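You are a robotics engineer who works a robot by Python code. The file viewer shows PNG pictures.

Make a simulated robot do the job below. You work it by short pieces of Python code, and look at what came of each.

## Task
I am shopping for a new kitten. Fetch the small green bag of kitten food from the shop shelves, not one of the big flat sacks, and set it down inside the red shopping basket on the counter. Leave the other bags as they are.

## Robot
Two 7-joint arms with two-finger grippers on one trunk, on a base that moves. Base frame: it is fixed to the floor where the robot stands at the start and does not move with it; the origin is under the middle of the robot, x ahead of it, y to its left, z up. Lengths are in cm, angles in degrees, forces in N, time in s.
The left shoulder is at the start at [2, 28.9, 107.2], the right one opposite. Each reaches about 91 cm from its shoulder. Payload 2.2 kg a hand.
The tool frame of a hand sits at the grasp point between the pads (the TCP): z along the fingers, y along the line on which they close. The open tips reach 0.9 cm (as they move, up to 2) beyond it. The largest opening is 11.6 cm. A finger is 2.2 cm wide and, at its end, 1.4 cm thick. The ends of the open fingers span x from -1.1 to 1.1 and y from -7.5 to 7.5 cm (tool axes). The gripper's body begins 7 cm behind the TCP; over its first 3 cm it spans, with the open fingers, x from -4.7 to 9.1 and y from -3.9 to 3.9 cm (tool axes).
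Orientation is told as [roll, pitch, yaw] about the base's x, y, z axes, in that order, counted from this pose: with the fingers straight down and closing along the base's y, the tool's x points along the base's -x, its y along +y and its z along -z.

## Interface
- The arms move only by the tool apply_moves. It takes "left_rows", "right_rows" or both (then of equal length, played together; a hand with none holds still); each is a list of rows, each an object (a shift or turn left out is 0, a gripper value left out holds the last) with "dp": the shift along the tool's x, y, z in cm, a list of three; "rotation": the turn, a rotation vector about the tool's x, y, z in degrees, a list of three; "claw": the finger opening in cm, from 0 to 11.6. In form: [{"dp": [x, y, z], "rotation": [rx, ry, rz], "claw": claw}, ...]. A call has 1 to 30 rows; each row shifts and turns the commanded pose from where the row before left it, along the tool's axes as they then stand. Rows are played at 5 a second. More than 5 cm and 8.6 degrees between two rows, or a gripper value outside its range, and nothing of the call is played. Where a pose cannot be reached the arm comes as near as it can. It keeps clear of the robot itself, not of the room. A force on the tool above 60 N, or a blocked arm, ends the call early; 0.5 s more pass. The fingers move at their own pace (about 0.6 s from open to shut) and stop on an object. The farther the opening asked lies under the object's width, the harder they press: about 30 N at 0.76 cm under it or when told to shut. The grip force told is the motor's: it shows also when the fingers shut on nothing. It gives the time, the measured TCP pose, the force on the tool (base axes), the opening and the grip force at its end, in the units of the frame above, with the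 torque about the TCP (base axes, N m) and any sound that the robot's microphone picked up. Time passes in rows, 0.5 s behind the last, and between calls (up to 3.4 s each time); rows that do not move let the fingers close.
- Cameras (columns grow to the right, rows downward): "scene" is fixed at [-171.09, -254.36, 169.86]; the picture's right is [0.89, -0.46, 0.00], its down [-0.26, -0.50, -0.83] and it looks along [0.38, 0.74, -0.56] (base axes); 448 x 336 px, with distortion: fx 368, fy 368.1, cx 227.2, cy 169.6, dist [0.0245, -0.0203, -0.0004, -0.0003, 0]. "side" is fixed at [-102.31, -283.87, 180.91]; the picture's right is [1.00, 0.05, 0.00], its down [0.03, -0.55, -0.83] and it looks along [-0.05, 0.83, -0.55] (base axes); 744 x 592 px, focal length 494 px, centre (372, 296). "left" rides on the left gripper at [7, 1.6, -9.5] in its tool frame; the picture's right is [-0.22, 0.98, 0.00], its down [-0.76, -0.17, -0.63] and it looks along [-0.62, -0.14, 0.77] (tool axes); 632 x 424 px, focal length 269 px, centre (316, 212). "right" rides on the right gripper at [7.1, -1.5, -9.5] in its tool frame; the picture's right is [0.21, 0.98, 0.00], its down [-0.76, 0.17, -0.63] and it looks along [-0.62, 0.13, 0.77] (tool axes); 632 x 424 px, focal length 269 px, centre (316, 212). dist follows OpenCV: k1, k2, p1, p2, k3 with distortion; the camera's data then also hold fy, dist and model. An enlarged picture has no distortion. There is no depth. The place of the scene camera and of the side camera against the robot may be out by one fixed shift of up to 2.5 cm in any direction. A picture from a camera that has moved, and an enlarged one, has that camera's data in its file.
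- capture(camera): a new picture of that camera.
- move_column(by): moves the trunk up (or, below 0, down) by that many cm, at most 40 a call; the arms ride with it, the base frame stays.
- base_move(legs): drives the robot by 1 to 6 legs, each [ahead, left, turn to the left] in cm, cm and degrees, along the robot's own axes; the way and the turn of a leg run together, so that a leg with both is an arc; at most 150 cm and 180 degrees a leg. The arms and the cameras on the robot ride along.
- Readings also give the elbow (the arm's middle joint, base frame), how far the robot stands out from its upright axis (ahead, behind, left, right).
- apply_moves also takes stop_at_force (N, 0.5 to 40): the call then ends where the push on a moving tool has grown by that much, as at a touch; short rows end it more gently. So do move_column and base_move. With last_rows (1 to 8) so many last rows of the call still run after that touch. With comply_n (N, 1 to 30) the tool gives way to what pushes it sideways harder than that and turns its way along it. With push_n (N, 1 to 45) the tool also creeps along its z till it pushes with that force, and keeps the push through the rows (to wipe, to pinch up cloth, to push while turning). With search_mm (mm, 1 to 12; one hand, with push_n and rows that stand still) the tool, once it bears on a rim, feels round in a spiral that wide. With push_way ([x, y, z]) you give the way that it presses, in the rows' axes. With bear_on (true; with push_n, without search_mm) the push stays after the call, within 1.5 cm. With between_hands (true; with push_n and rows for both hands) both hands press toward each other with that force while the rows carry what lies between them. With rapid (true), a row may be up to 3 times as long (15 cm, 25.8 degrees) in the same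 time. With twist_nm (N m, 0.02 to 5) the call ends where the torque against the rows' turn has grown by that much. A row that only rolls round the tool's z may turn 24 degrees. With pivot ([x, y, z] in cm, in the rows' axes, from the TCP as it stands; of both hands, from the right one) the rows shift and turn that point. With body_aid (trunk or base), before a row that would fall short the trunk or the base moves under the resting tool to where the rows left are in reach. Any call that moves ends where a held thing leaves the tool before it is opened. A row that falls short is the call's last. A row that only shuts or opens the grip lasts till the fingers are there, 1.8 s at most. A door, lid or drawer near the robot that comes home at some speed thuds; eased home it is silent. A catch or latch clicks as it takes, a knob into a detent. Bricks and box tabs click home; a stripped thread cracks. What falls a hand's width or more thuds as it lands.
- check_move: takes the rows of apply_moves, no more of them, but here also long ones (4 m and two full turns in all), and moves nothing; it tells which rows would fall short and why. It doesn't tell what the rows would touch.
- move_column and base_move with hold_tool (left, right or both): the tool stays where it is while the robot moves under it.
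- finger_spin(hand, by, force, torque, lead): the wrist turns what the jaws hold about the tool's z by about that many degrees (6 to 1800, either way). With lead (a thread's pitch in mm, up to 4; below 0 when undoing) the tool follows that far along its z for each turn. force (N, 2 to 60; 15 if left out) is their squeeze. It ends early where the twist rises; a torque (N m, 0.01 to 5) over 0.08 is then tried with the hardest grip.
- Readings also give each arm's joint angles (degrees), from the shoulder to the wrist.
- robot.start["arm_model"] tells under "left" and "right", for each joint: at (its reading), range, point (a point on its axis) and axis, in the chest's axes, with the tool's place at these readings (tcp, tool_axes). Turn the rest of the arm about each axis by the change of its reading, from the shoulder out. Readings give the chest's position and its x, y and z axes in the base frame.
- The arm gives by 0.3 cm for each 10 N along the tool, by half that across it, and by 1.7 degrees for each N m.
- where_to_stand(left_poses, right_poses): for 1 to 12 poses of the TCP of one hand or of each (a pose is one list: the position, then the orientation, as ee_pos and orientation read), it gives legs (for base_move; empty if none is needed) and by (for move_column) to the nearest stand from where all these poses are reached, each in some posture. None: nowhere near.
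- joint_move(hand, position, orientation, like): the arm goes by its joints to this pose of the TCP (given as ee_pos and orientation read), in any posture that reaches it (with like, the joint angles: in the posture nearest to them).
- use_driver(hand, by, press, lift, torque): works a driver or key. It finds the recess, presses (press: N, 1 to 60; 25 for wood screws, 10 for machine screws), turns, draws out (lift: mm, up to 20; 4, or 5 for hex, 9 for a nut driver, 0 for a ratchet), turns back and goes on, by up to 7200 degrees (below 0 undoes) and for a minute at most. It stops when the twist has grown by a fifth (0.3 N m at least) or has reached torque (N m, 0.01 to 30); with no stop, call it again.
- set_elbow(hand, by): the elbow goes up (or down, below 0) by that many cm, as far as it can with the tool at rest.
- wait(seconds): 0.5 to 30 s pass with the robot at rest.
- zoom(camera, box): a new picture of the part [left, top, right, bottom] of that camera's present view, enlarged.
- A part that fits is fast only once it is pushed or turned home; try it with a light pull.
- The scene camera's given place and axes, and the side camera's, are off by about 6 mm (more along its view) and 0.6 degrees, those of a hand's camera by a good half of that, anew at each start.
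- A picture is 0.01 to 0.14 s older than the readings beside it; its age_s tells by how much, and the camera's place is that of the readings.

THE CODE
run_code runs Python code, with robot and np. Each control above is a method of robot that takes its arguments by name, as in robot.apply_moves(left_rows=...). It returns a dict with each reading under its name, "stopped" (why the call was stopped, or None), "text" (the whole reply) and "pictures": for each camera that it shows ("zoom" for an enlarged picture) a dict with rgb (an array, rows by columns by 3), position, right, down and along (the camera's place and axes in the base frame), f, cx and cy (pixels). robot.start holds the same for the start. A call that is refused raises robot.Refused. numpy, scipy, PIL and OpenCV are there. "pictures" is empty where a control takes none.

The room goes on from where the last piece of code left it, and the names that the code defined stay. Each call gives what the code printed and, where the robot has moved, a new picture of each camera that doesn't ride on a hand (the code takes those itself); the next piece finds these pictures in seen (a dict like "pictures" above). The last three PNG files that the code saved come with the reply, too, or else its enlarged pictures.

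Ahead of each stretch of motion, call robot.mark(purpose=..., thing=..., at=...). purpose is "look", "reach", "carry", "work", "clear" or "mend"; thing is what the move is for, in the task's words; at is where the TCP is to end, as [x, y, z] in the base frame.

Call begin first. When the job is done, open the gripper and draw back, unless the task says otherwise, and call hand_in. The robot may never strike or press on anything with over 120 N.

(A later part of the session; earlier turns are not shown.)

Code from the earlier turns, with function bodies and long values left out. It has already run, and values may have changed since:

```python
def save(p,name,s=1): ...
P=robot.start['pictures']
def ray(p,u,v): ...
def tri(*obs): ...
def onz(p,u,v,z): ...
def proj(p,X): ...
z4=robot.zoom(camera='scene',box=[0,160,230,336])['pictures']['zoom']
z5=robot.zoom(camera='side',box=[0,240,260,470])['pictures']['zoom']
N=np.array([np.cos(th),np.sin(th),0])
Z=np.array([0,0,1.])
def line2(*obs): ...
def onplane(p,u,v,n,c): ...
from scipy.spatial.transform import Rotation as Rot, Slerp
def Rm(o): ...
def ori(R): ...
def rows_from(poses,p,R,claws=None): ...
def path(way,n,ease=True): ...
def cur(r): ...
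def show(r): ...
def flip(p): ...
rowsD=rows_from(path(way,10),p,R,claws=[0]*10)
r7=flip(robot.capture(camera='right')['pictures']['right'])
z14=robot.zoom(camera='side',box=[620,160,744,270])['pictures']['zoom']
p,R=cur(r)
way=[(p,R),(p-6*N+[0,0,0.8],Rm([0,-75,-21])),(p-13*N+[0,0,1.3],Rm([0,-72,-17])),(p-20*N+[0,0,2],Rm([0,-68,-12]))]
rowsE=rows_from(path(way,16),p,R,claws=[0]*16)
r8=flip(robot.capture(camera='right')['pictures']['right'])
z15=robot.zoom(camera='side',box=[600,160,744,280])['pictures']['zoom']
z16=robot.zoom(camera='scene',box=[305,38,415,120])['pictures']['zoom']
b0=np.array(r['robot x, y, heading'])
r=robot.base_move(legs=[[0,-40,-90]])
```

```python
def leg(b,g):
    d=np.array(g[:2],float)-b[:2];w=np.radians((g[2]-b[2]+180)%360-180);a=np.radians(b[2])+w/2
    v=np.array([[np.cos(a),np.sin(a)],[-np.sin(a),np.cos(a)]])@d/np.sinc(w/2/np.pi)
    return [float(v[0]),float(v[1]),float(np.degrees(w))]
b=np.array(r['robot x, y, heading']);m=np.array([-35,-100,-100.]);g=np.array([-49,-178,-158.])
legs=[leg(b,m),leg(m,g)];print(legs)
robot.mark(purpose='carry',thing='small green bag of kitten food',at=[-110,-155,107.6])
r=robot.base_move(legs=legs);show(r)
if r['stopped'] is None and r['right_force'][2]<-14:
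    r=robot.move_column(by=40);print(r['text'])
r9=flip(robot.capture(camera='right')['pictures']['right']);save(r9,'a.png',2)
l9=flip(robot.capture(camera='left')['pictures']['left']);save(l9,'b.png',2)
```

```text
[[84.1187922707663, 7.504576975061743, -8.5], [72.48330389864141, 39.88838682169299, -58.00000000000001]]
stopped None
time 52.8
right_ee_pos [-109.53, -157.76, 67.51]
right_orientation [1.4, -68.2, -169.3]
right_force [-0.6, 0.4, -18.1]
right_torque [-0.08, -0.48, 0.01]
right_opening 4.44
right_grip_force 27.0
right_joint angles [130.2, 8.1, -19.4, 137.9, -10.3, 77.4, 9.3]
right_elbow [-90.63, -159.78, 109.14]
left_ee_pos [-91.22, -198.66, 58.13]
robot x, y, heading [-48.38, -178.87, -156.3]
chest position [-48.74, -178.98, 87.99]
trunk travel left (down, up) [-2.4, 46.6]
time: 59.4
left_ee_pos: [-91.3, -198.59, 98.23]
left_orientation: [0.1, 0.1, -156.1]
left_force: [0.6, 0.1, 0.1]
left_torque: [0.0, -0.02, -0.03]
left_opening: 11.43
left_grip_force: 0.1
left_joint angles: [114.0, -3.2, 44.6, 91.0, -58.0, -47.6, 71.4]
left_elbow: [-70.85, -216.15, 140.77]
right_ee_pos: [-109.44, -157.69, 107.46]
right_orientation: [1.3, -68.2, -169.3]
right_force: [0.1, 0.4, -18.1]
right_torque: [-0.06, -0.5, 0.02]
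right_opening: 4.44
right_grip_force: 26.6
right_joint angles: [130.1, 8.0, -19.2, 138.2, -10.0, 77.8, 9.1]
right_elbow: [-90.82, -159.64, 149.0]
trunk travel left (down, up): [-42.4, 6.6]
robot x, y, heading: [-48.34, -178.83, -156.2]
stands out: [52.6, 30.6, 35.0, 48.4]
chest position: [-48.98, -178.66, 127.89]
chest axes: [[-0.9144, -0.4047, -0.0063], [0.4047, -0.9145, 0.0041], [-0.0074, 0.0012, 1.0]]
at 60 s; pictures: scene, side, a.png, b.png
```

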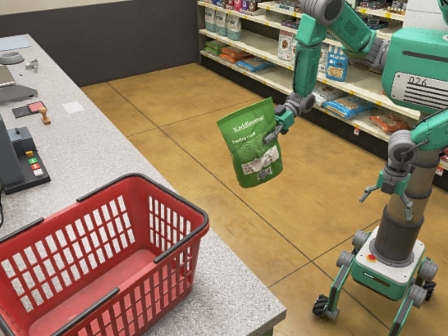

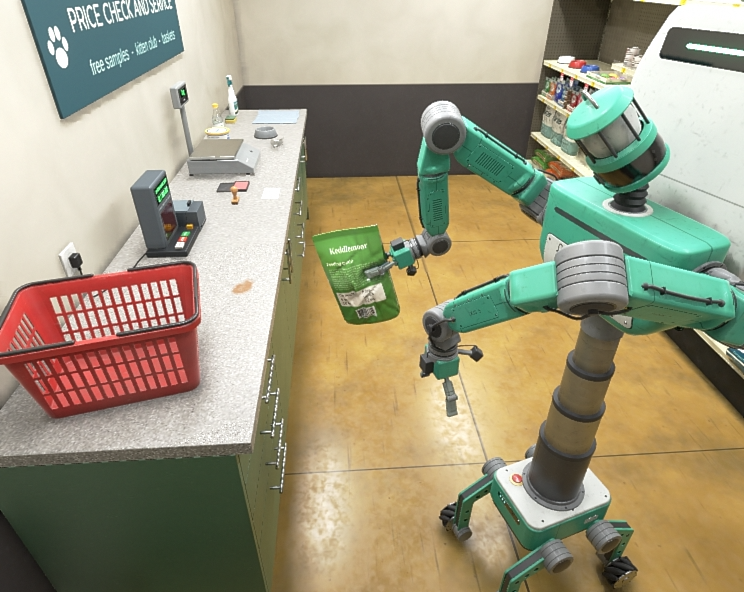

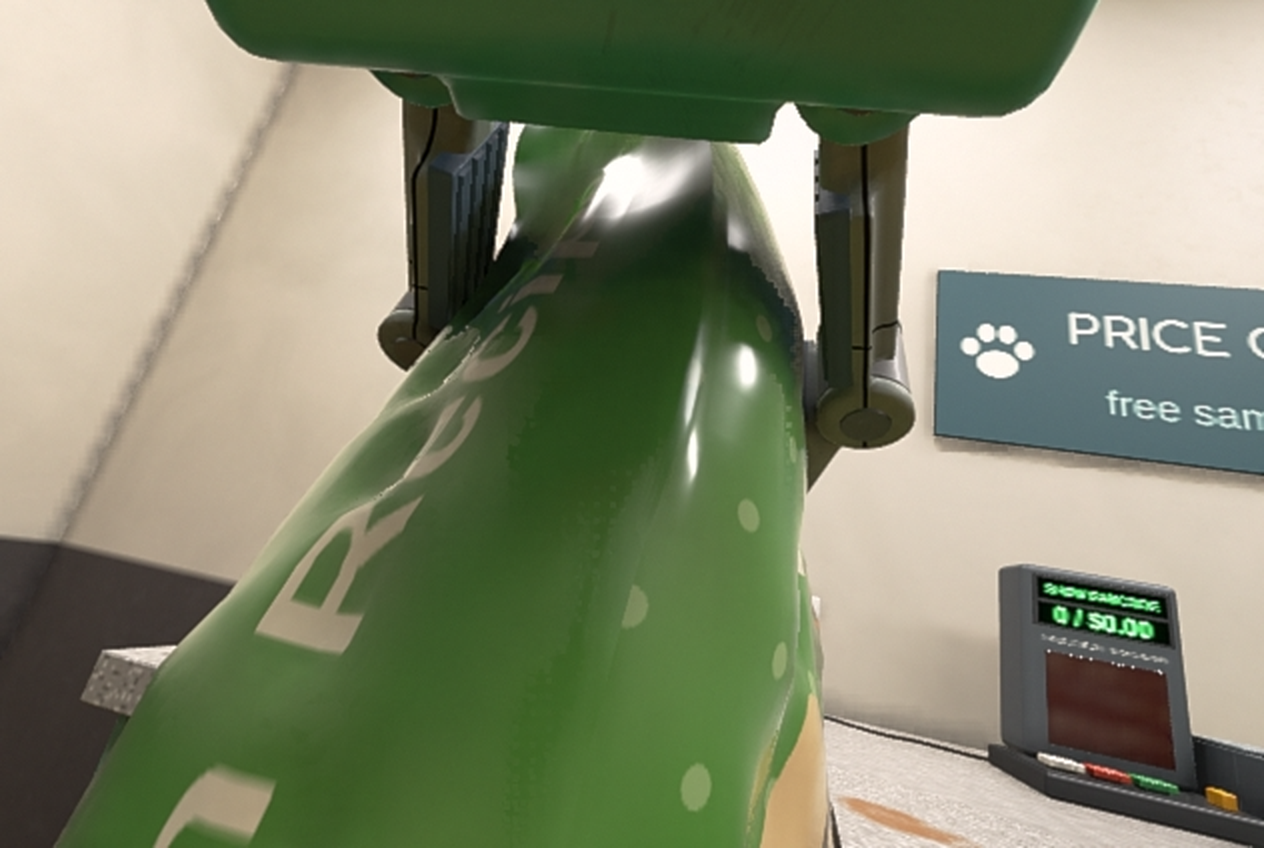

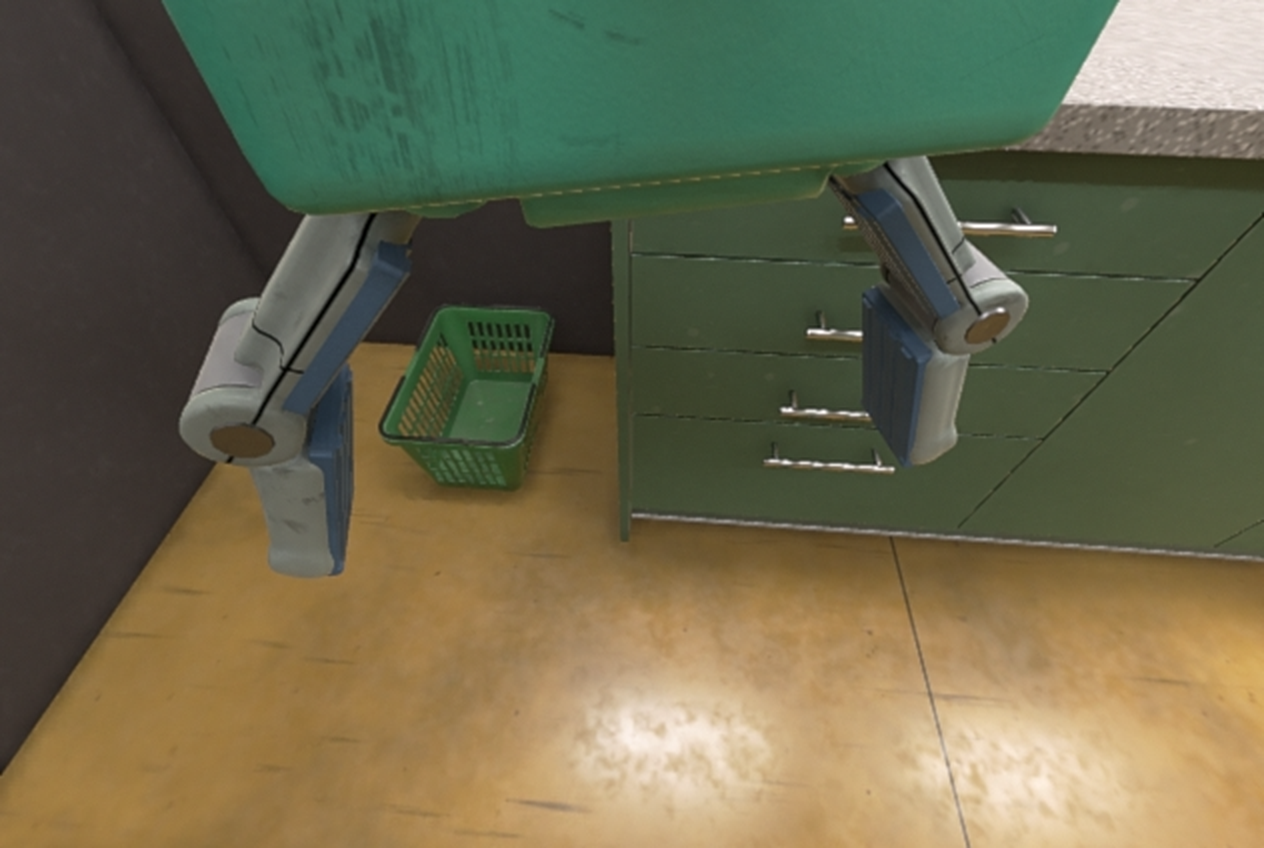

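```python
s1=robot.zoom(camera='scene',box=[200,85,335,195])['pictures']['zoom'];save(s1,'a.png',2)
d1=robot.zoom(camera='side',box=[300,205,465,335])['pictures']['zoom'];save(d1,'b.png',1.5)
print('corner by hand+side',tri((r9,103/2,650/2),(z5,968/1.5,783/1.5)),tri((r9,103/2,650/2),(P['scene'],286,309)))
print(onplane(r9,103/2,650/2,N,-159.9),onplane(l9,1200/2,108/2,N,-159.9))
```

```text
corner by hand+side (array([-134. , -210.4,   90.7]), [0.03, 0.03]) (array([-133.5, -211.1,   90.7]), [0.78, 0.78])
[-133.64656214 -209.89505827   90.77136119] [-140.03621865 -161.3607986    89.99312172]
at 60 s; pictures: a.png, b.png
```

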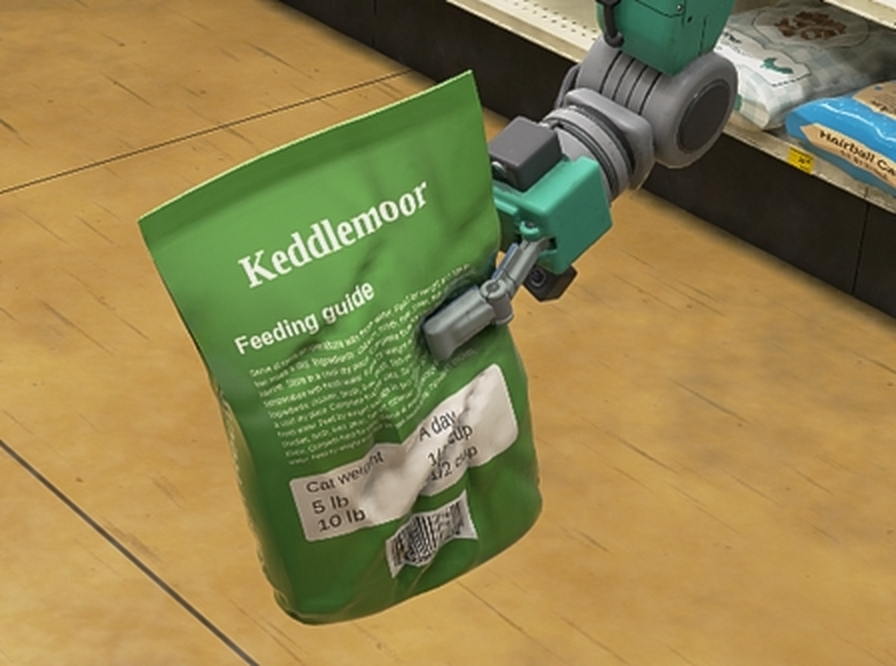

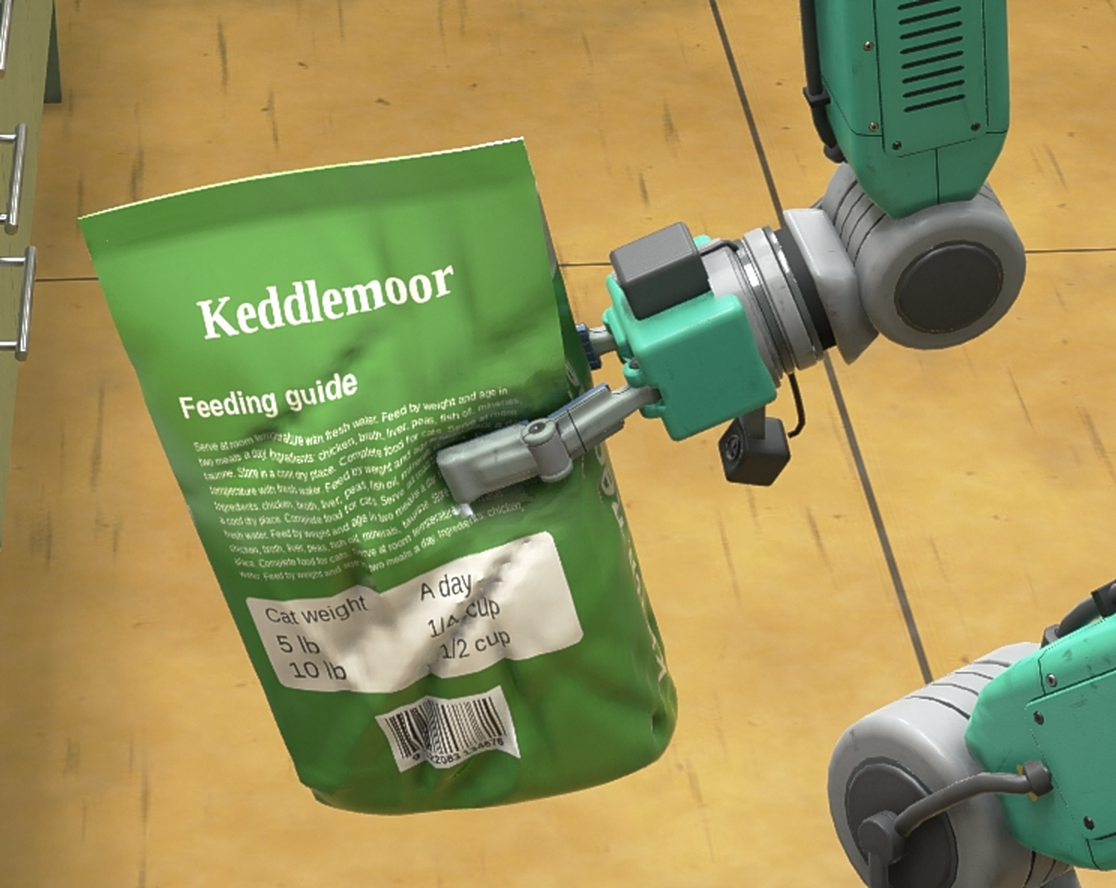

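```python
p,R=cur(r)
H={'top far':((138,219),(79,218)),'top near':((471,69),(523,138)),'lab TL':((290,480),(246,598)),'lab TR':((499,363),(551,531)),'lab BL':((308,543),(280,689)),'lab BR':((519,443),(583,641)),
'bar BL':((394,578),(401,772)),'bar BR':((477,539),(520,757)),'knuckle':((495,288),(539,430)),'wrist disc':((705,117),(950,287)),'tip':((424,325),(438,457)),'bot far':((300,622),(335,806)),'bot near':((537,520),(655,762))}
h=np.arctan2(R[1,2],R[0,2]);Hm=Rot.from_euler('z',h).as_matrix();print(np.degrees(h))
for k,(a_,b_) in H.items():
    X,e=tri((s1,a_[0]/2,a_[1]/2),(d1,b_[0]/1.5,b_[1]/1.5));print(k,X,e,'tool',(R.T@(X-p)).round(1),'level',(Hm.T@(X-p)).round(1))
X=onplane(r9,866/2,423/2,R[:,0],p@R[:,0]+1.1);print('knuckle in tool',(R.T@(X-p)).round(1))
C=np.array([-170.05,-192.7,0]);ab=np.radians(201.8);A_=np.array([np.cos(ab),np.sin(ab),0]);L_=np.array([-np.sin(ab),np.cos(ab),0])
def bk(X):return np.array([(X-C)@A_,(X-C)@L_,X[2]]).round(1)
for uv in [(550,338),(125,635),(330,470),(610,365)]:print('floor',bk(onz(z4,uv[0]/2,uv[1]/2,92.7)))
for uv in [(215,689),(740,582),(772,550)]:print('outer floor',bk(onz(z5,uv[0]/1.5,uv[1]/1.5,92.3)))
for uv in [(30,262),(755,180),(360,135),(286,396)]:print('handle',bk(onz(z5,uv[0]/1.5,uv[1]/1.5,115.5)))
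for a_,b_ in [((520,310),(714,343)),((120,577),(270,415))]:print(bk(onplane(z4,a_[0]/2,a_[1]/2,L_,C@L_-11)))
```

```text
-167.89990935795083
top far [-126.2 -159.5  117.3] [0.23, 0.23] tool [-15.4  -1.6  11.9] level [16.8 -1.7  9.8]
top near [-107.5 -161.8  122.7] [0.07, 0.07] tool [-13.7   4.6  -6.6] level [-1.   4.4 15.2]
lab TL [-119.3 -164.1  101.6] [0.2, 0.2] tool [ 1.4  4.2 12.4] level [11.   4.2 -5.9]
lab TR [-106.1 -164.6  105.8] [0.16, 0.16] tool [ 2.3  7.4 -1.1] level [-1.8  7.5 -1.7]
lab BL [-118.  -164.1   96.8] [0.19, 0.19] tool [ 6.3  4.4 13. ] level [  9.7   4.5 -10.7]
lab BR [-104.7 -165.2  100.5] [0.3, 0.3] tool [ 7.7  8.3 -0.3] level [-3.1  8.3 -7. ]
bar BL [-112.6 -165.    93.2] [0.2, 0.2] tool [11.6  6.4  9.6] level [  4.6   6.5 -14.3]
bar BR [-107.3 -165.6   94.7] [0.19, 0.19] tool [12.1  8.1  4.3] level [ -0.4   8.2 -12.8]
knuckle [-106.7 -164.4  110.6] [0.14, 0.14] tool [-2.4  7.2 -2.3] level [-1.3  7.1  3.1]
wrist disc [ -89.9 -160.4  115.8] [0.06, 0.06] tool [ -0.8   6.8 -20.3] level [-18.5   6.7   8.3]
tip [-110.9 -164.   109. ] [0.04, 0.04] tool [-2.4  5.9  2. ] level [2.8 5.9 1.5]
bot far [-116.1 -160.3   87.8] [0.05, 0.05] tool [15.6  1.  13.9] level [  7.1   1.2 -19.7]
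bot near [-101.4 -163.4   92.9] [0.28, 0.28] tool [16.1  7.1 -0.8] level [ -6.7   7.3 -14.6]
knuckle in tool [ 1.1 -3.8 -2.7]
floor [-16.1  -9.3  92.7]
floor [16.  -9.3 92.7]
floor [  1.3 -10.9  92.7]
floor [-17.2  -3.9  92.7]
outer floor [15.7  9.2 92.3]
outer floor [-14.9  10.   92.3]
outer floor [-17.1   7.5  92.3]
handle [ 20.7  -5.5 115.5]
handle [-20.7  -1.1 115.5]
handle [  3.9 -15.2 115.5]
handle [  4.2  13.4 115.5]
[-15.1 -11.   95.2]
[ 14.7 -11.   95.4]
at 60 s; pictures: none, as the robot has not moved
```

```python
D=np.array([0,-2.6,1.3]);Cf=C-0.9*L_;Cr=Cf-D*[1,1,0]
goal=Cr+4*A_+[0,0,139.5]
b=np.array(r['robot x, y, heading']);g=np.array([-91,-189.8,b[2]])
p,R=cur(r)
q=goal-np.array([*(g-b)[:2],0]);print(goal,q)
rowsF=rows_from(path([(p,R),(q,Rm([0,-71,-144]))],22),p,R,claws=[0]*22)
c=robot.check_move(right_rows=rowsF)['text'];print(c)
if 'every row' in c:
    robot.mark(purpose='carry',thing='small green bag of kitten food',at=goal.tolist())
    r=robot.apply_moves(right_rows=rowsF);show(r)
    if r['stopped'] is None and r['right_ee_pos'][2]>138 and r['right_force'][2]<-14:
        p,R=cur(r);b=np.array(r['robot x, y, heading']);g=b+np.array([*(goal-p)[:2],0])
        r=robot.base_move(legs=[leg(b,g)]);show(r)
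s2=robot.capture(camera='scene')['pictures']['scene'];save(s2,'a.png',2.5)
d2=robot.zoom(camera='side',box=[0,140,330,440])['pictures']['zoom'];save(d2,'b.png',1.5)
```

```text
[-174.09817436 -190.7498341   139.5       ] [-131.43817436 -179.7798341   139.5       ]
every row is in reach
stopped None
time 65.3
right_ee_pos [-131.29, -179.86, 139.69]
right_orientation [-0.4, -70.8, -143.8]
right_force [1.3, 0.0, -18.6]
right_torque [0.21, -0.5, -0.01]
right_opening 4.48
right_grip_force 28.1
right_joint angles [145.3, 22.9, 18.6, 79.0, -52.2, -2.5, 21.7]
right_elbow [-86.68, -149.84, 154.0]
left_ee_pos [-91.27, -198.49, 98.23]
robot x, y, heading [-48.35, -178.84, -156.2]
chest position [-49.05, -178.8, 127.66]
trunk travel left (down, up) [-42.4, 6.6]
stopped None
time 68.5
right_ee_pos [-172.67, -190.46, 139.7]
right_orientation [-0.3, -70.8, -143.5]
right_force [0.9, 0.2, -17.9]
right_torque [0.17, -0.51, 0.03]
right_opening 4.48
right_grip_force 28.0
right_joint angles [145.3, 22.8, 18.4, 79.1, -52.2, -2.2, 21.7]
right_elbow [-128.2, -160.38, 153.97]
left_ee_pos [-132.63, -208.92, 98.17]
robot x, y, heading [-89.8, -189.12, -155.9]
chest position [-90.43, -189.0, 127.84]
trunk travel left (down, up) [-42.3, 6.7]
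at 69 s; pictures: scene, side, a.png, b.png
```

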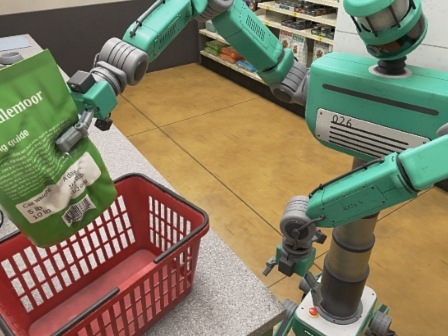

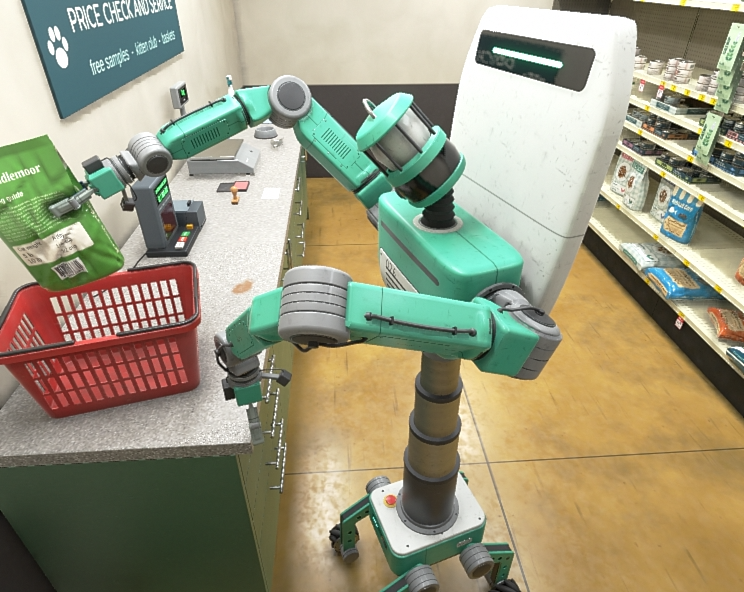

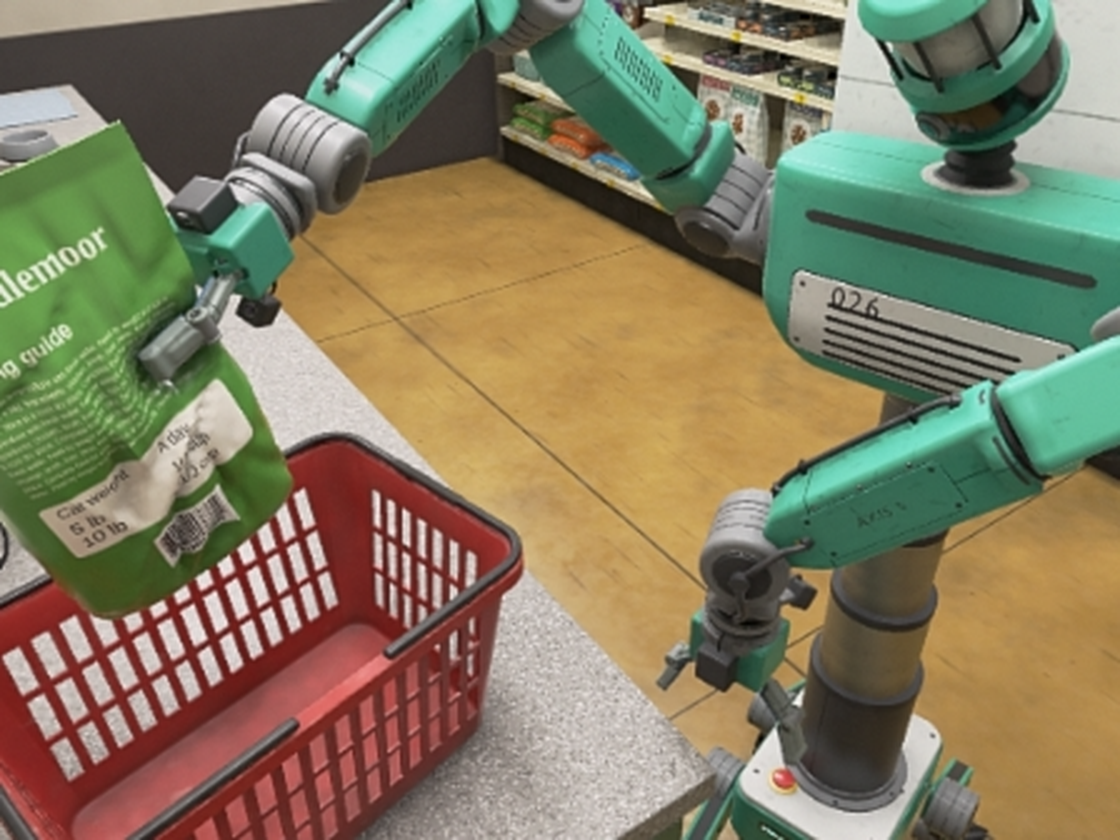

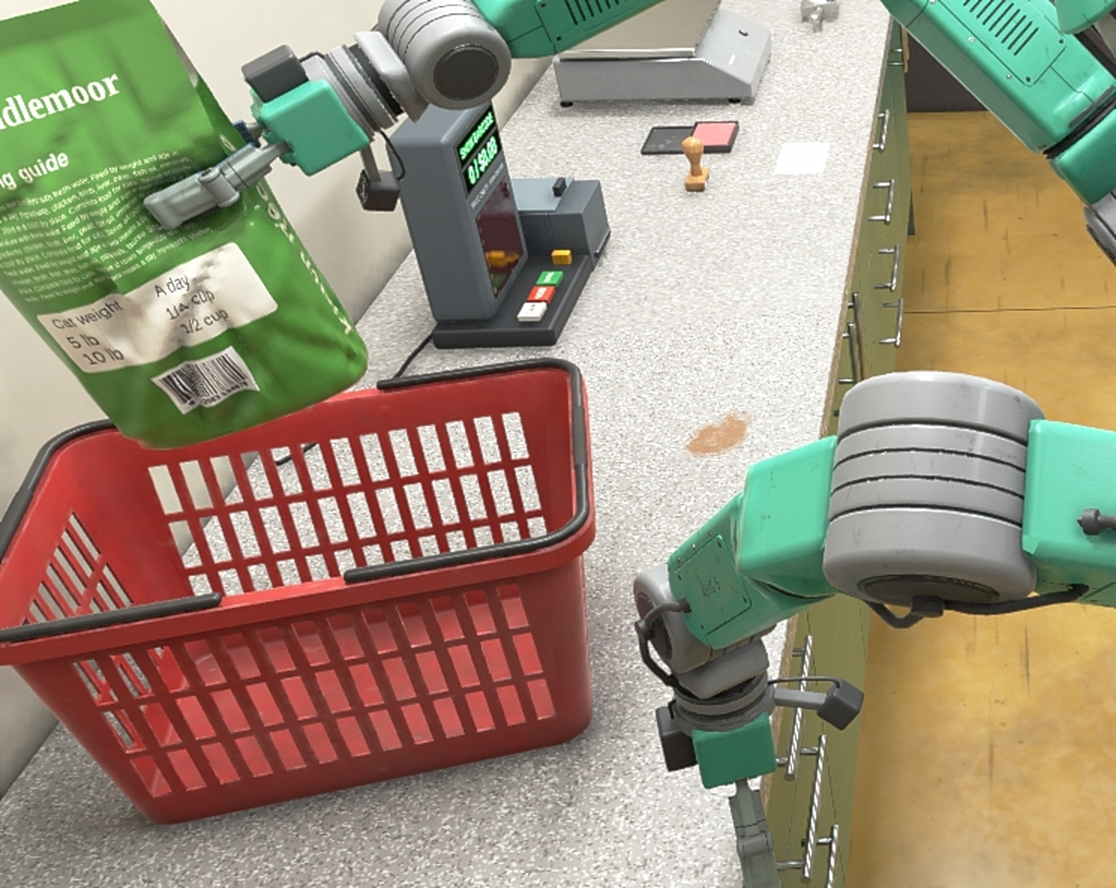

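```python
def bf(X):return np.array([(X-Cf)@A_,(X-Cf)@L_,X[2]-92.7]).round(1)
H={'lab TL':((39,513),(38,317)),'lab TR':((216,378),(232,242)),'lab BL':((79,560),(87,373)),'lab BR':((252,433),(278,308)),
'bar BL':((172,568),(185,414)),'bar BR':((239,520),(259,387)),'knuckle':((198,311),(213,175)),'wrist disc':((350,171),(467,73)),'tip':((139,355),(145,203)),'bot far':((108,616),(150,446)),'bot near':((290,492),(362,375)),'cam':((260,311),(379,190))}
for k,(a_,b_) in H.items():
    X,e=tri((s2,a_[0]/2.5,a_[1]/2.5),(d2,b_[0]/1.5,b_[1]/1.5));print(k,bf(X),e)
print('top near',bf(tri((s2,119/2.5,121/2.5),(seen['side'],46,135))[0]))
p,R=cur(r)
print('TCP',bf(p+D),'knuckle',bf(p+D+R@[-1.1,3.9,-2.7]),'wrist',bf(p+D+R@[0,0,-20.8]),'cam',bf(p+D+R@[7.1,-1.5,-10.5]))
```

```text
lab TL [11.6  3.5 40.6] [0.49, 0.49]
lab TR [-1.5  3.4 44.3] [0.42, 0.42]
lab BL [10.4  3.2 35.7] [0.54, 0.54]
lab BR [-3.   3.8 39. ] [0.42, 0.42]
bar BL [ 5.3  4.  31.8] [0.5, 0.5]
bar BR [-0.1  4.6 33.3] [0.6, 0.6]
knuckle [-1.7  2.8 49. ] [0.32, 0.32]
wrist disc [-18.8  -2.   52.9] [0.14, 0.14]
tip [ 2.9  2.9 47.7] [0.32, 0.32]
bot far [ 9.4  0.6 27.9] [0.46, 0.46]
bot near [-6.2  1.5 31.1] [0.92, 0.92]
cam [-10.2  -4.8  43.4] [0.57, 0.57]
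top near [-0.7  0.9 61.3]
TCP [ 2.6  0.3 48.3] knuckle [-0.5  3.5 50.2] wrist [-16.5  -4.6  55.1] cam [-8.9 -4.2 45.1]
at 69 s; pictures: none, as the robot has not moved
```

```python
p,R=cur(r)
Ob=p-(1.4*A_-0.4*L_+47*Z)   # basket floor centre in the robot's frame
def W(a,l,h):return Ob+a*A_+l*L_+h*Z
rowsG=rows_from(path([(p,R),(W(4.3,0.2,24),Rm([0,-75,-144]))],16),p,R,claws=[0]*16)
c=robot.check_move(right_rows=rowsG)['text'];print(c,Ob)
robot.mark(purpose='carry',thing='small green bag of kitten food',at=W(1.5,0.2,17.5).tolist())
r=robot.apply_moves(right_rows=rowsG);show(r)
s3=robot.zoom(camera='scene',box=[0,120,250,336])['pictures']['zoom'];save(s3,'a.png',2.5)
d3=robot.zoom(camera='side',box=[0,200,270,430])['pictures']['zoom'];save(d3,'b.png',1.5)
r10=flip(robot.capture(camera='right')['pictures']['right']);save(r10,'c.png',2)
```

```text
every row is in reach [-171.22157271 -190.31147936   92.7       ]
stopped None
time 72.4
right_ee_pos [-175.14, -192.02, 116.58]
right_orientation [0.4, -74.8, -144.8]
right_force [0.1, 0.0, -18.4]
right_torque [0.25, -0.57, 0.0]
right_opening 4.44
right_grip_force 26.8
right_joint angles [123.4, 10.3, 1.5, 80.3, -31.3, 33.6, 14.7]
right_elbow [-134.54, -170.75, 145.33]
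left_ee_pos [-132.65, -208.96, 98.16]
robot x, y, heading [-89.8, -189.13, -155.9]
chest position [-90.44, -189.2, 127.98]
trunk travel left (down, up) [-42.3, 6.7]
at 73 s; pictures: scene, side, a.png, b.png, c.png
```

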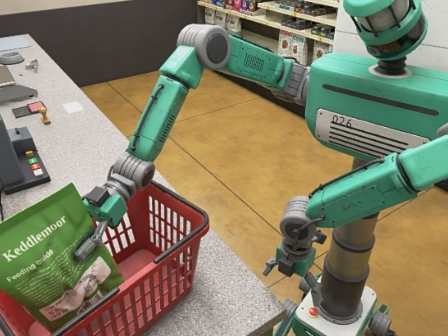

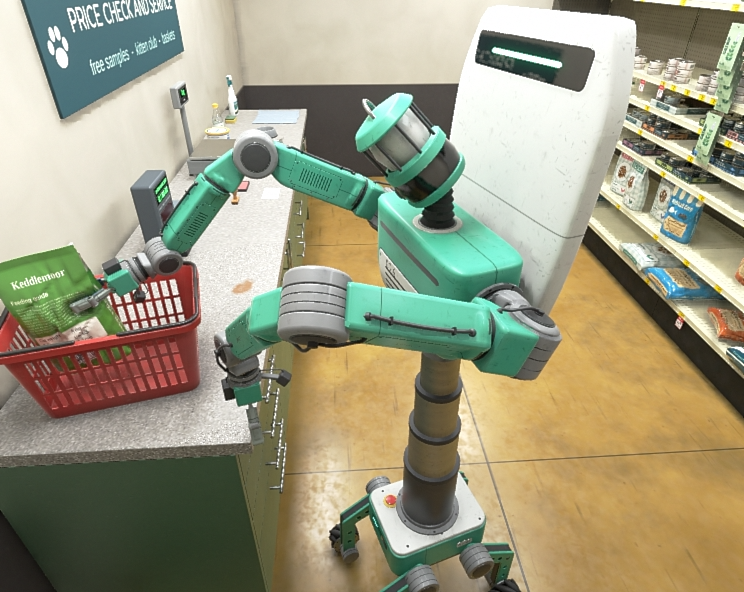

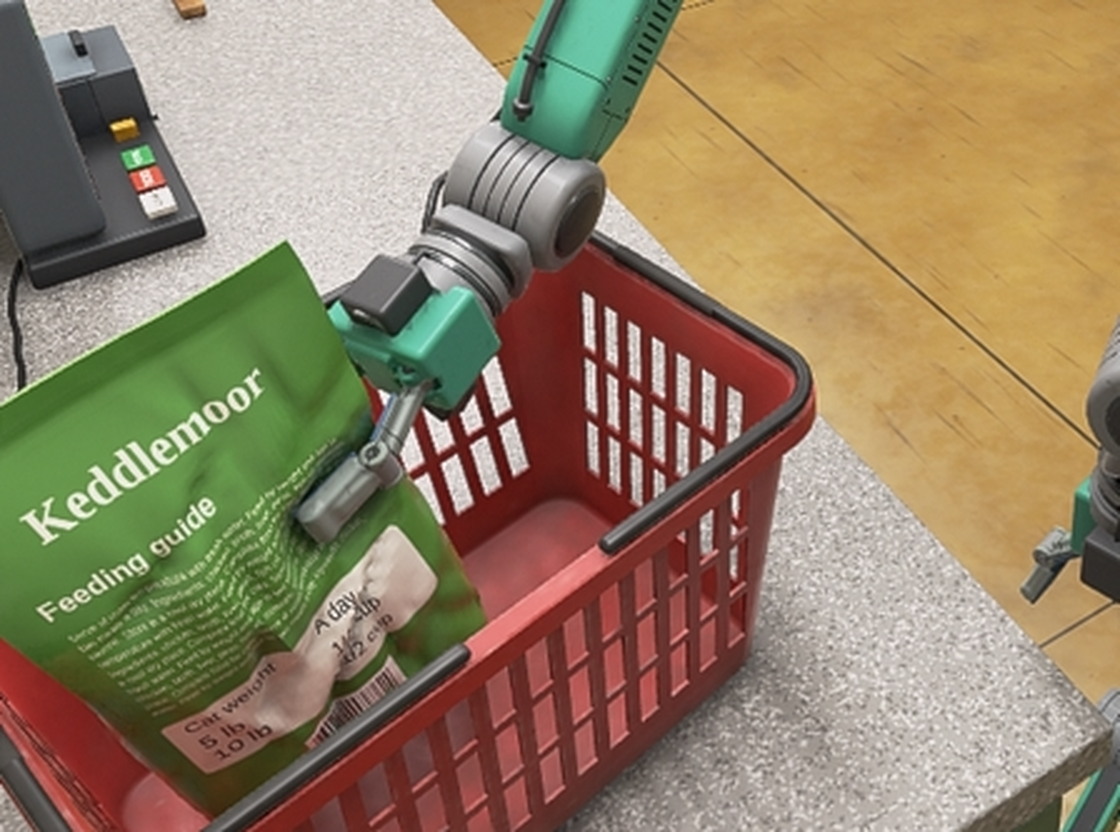

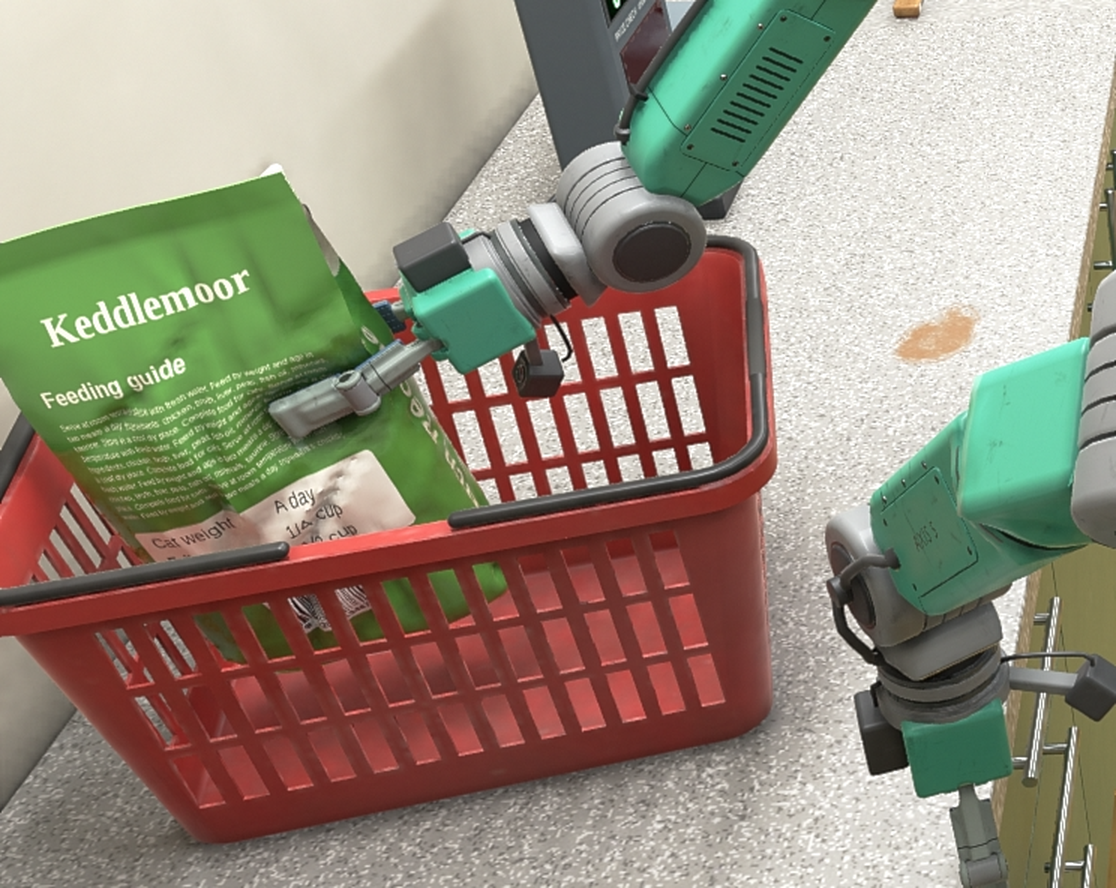

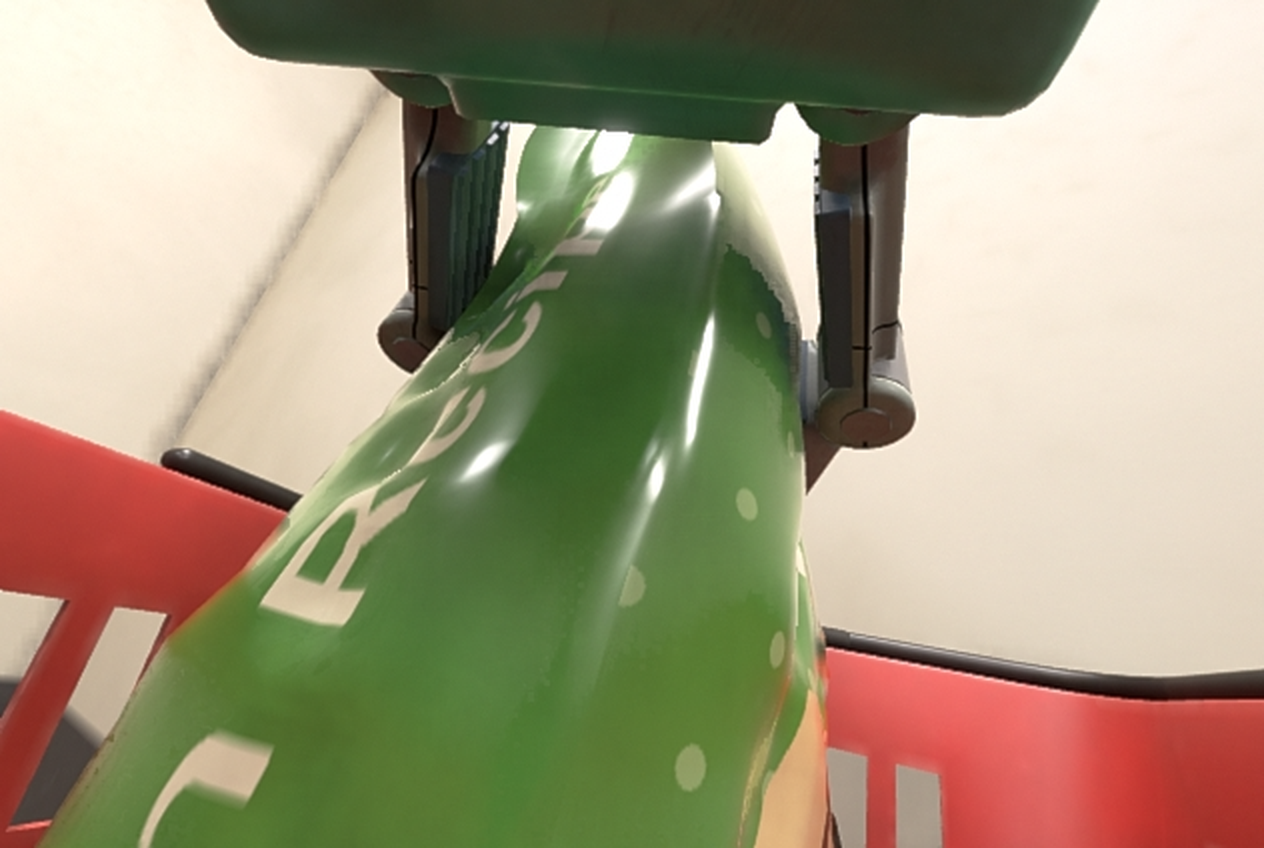

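```python
H={'lab TL':((160,732),(135,536)),'lab TR':((395,524),(370,449)),'lab BR':((440,583),(416,519)),'knuckle':((373,454),(346,379)),'wrist disc':((579,221),(652,253)),'tip':((296,513),(268,408)),'top near':((286,240),(282,172)),'K':((22,516),(41,321))}
for k,(a_,b_) in H.items():
    X,e=tri((s3,a_[0]/2.5,a_[1]/2.5),(d3,b_[0]/1.5,b_[1]/1.5));print(k,bf(X),e)
for uv in [(0,378),(45,445),(95,505),(210,640),(250,668),(505,580)]: print(uv,bf(onplane(d3,uv[0]/1.5,uv[1]/1.5,L_,Cf@L_+1.5)))
for uv in [(706,232),(585,245),(640,292)]: print('housing',bf(onplane(d3,uv[0]/1.5,uv[1]/1.5,L_,Cf@L_-2)))
X=onplane(r10,172/2,459/2,L_,Ob@L_+14.3);print('handle end by hand cam',(X-Ob)@A_,(X-Ob)[2])
```

```text
lab TL [14.9  4.6 18.6] [0.5, 0.5]
lab TR [ 1.6  4.7 21.8] [0.48, 0.48]
lab BR [ 0.4  5.5 16.8] [0.51, 0.51]
knuckle [ 1.5  4.3 26.5] [0.47, 0.47]
wrist disc [-15.8  -0.4  29.2] [0.35, 0.35]
tip [ 5.9  4.1 25.4] [0.34, 0.34]
top near [ 1.5  1.4 38.4] [0.49, 0.49]
K [15.7  1.5 31.6] [0.49, 0.49]
(0, 378) [18.5  1.5 29. ]
(45, 445) [18.   1.5 24.3]
(95, 505) [17.1  1.5 19.7]
(210, 640) [14.6  1.5  8.5]
(250, 668) [13.2  1.5  5.7]
(505, 580) [-2.5  1.5  8.7]
housing [-19.1  -2.   29.6]
housing [-12.2  -2.   30. ]
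housing [-14.5  -2.   26.1]
handle end by hand cam 3.914273375658684 21.917559294299764
at 73 s; pictures: none, as the robot has not moved
```

```python
p,R=cur(r)
Ob=p-(4.4*A_+1.2*L_+24.4*Z)
way=[(p,R),(W(4.9,0.9,19.4),Rm([0,-73,-144.4])),(W(2.2,0.9,17.3),Rm([0,-64,-144.4]))]
rowsH=rows_from(path(way,14),p,R)+[{},{}]
r=robot.apply_moves(right_rows=rowsH,stop_at_force=24);show(r)
print((cur(r)[0]-Ob)@np.array([A_,L_,Z]).T, np.array(r['right_force'])@np.array([A_,L_,Z]).T, np.array(r['right_torque'])@np.array([A_,L_,Z]).T)
s4=robot.zoom(camera='scene',box=[0,120,250,336])['pictures']['zoom'];save(s4,'a.png',2.5)
d4=robot.zoom(camera='side',box=[0,200,270,430])['pictures']['zoom'];save(d4,'b.png',1.5)
r11=flip(robot.capture(camera='right')['pictures']['right']);save(r11,'c.png',2)
```

```text
stopped None
time 77.0
right_ee_pos [-173.33, -190.9, 109.94]
right_orientation [-1.5, -66.4, -142.9]
right_force [-2.8, -0.4, -10.5]
right_torque [-0.32, 0.51, -0.04]
right_opening 4.36
right_grip_force 25.2
right_joint angles [120.0, 9.4, -0.1, 81.6, -32.9, 30.3, 15.9]
right_elbow [-135.21, -171.46, 143.34]
left_ee_pos [-132.59, -208.96, 98.17]
robot x, y, heading [-89.8, -189.13, -155.9]
chest position [-90.42, -189.22, 127.88]
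trunk travel left (down, up) [-42.3, 6.7]
[ 2.30350868  0.83227166 17.76      ] [  2.74830745  -0.66843561 -10.5       ] [ 0.10771787 -0.59236548 -0.04      ]
at 77 s; pictures: scene, side, a.png, b.png, c.png
```

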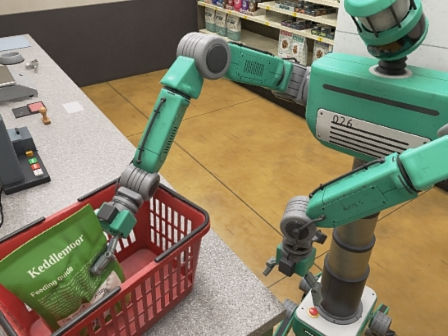

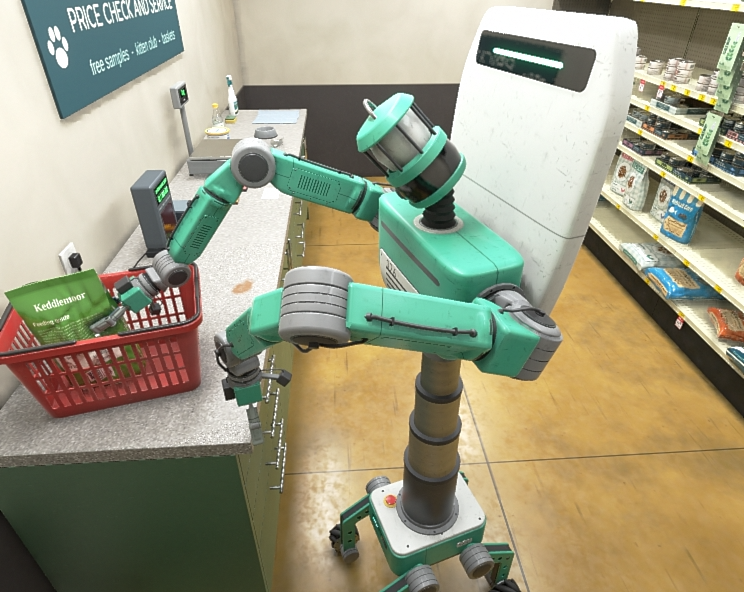

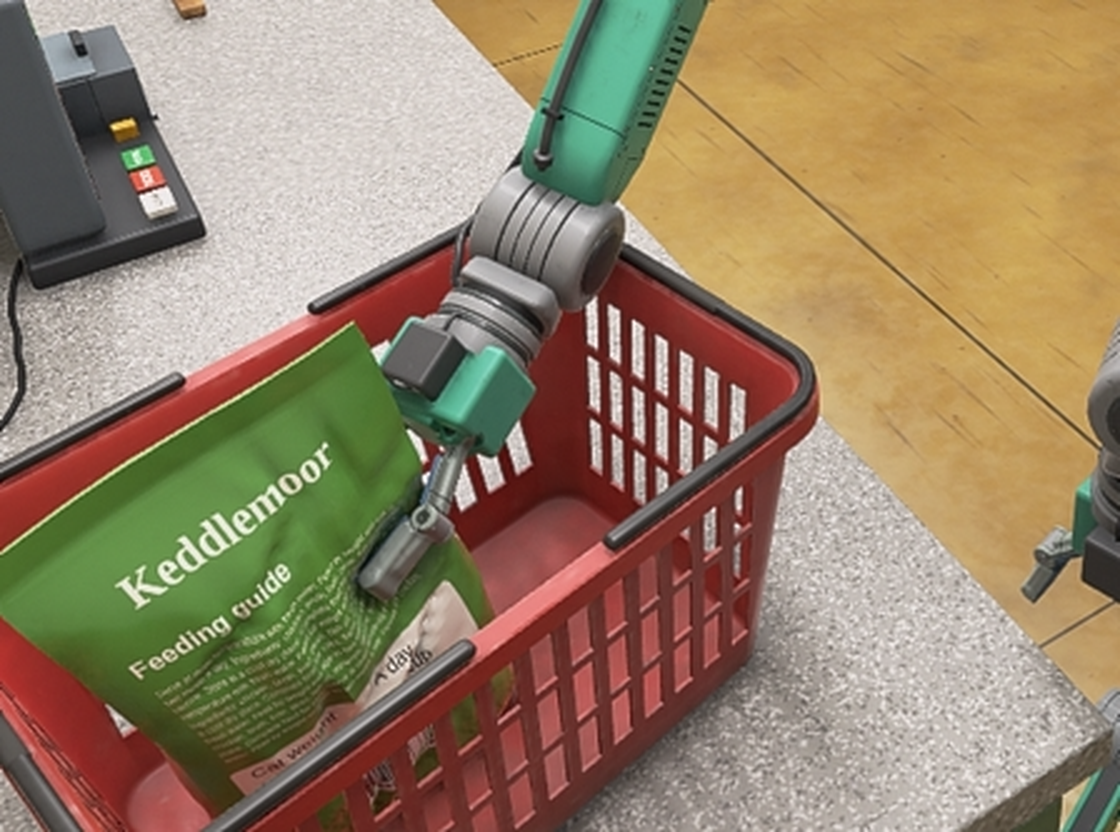

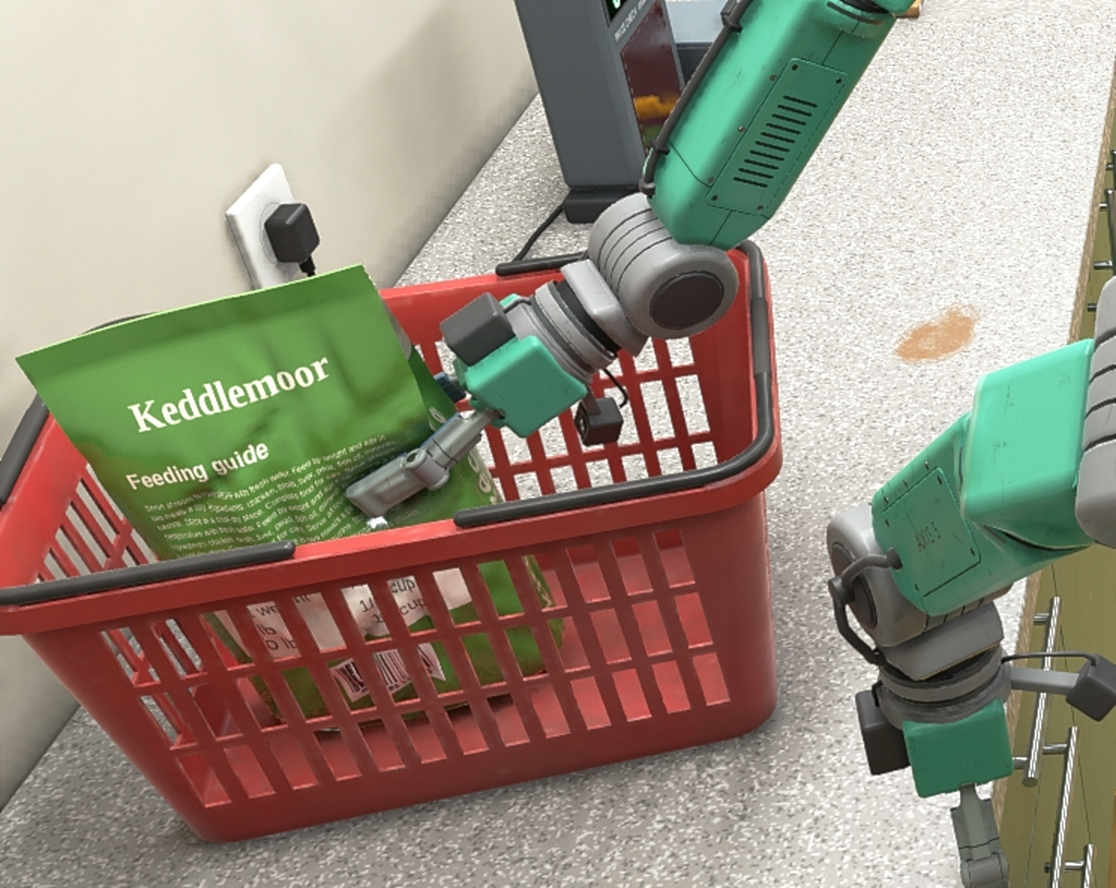

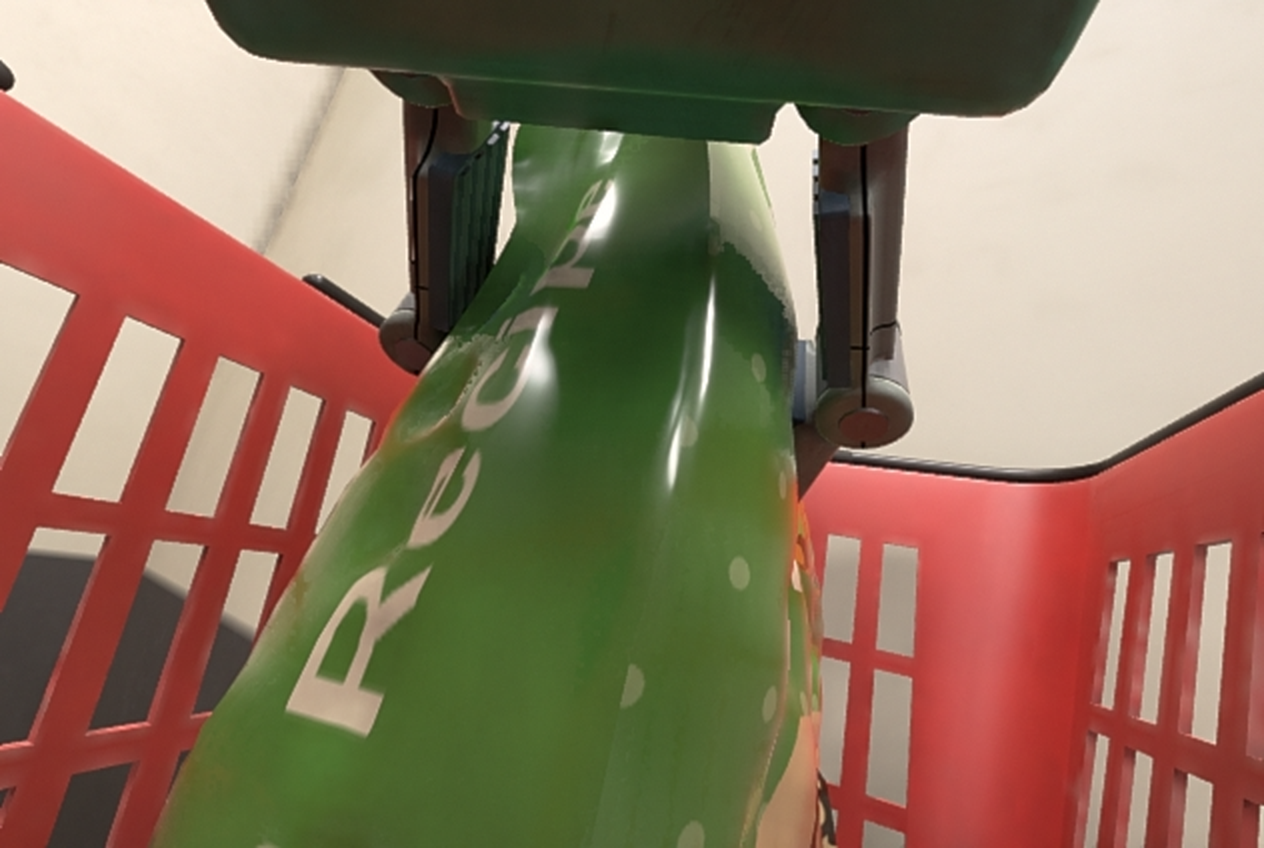

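```python
H={'knuckle':((425,517),(413,457)),'wrist disc':((601,262),(687,300)),'tip':((358,577),(346,490)),'top near':((354,322),(361,265)),'K':((114,585),(128,407)),'F':((127,668),(125,475))}
for k,(a_,b_) in H.items():
    X,e=tri((s4,a_[0]/2.5,a_[1]/2.5),(d4,b_[0]/1.5,b_[1]/1.5));print(k,bf(X),e)
print('lab TR',bf(onplane(s4,445/2.5,581/2.5,A_,Cf@A_-0.6)))
print('bar BR',bf(tri((s4,437/2.5,748/2.5),(d4,444/1.5,679/1.5))[0]))
for uv in [(16,358),(320,730),(420,715),(530,682),(560,640)]: print(uv,bf(onplane(d4,uv[0]/1.5,uv[1]/1.5,L_,Cf@L_+3)))
```

```text
knuckle [-0.4  4.2 20.4] [0.48, 0.48]
wrist disc [-17.1  -0.7  25.4] [0.39, 0.39]
tip [ 3.8  3.7 18.7] [0.36, 0.36]
top near [-0.5  1.3 32.1] [0.44, 0.44]
K [13.6  1.5 25.3] [0.5, 0.5]
F [14.7  2.9 21.7] [0.53, 0.53]
lab TR [-0.6  3.8 14. ]
bar BR [2.5 4.3 3.4]
(16, 358) [16.7  3.  30.9]
(320, 730) [10.4  3.   0.9]
(420, 715) [4.7 3.  0.4]
(530, 682) [-2.2  3.   1.3]
(560, 640) [-4.8  3.   4.2]
at 77 s; pictures: none, as the robot has not moved
```

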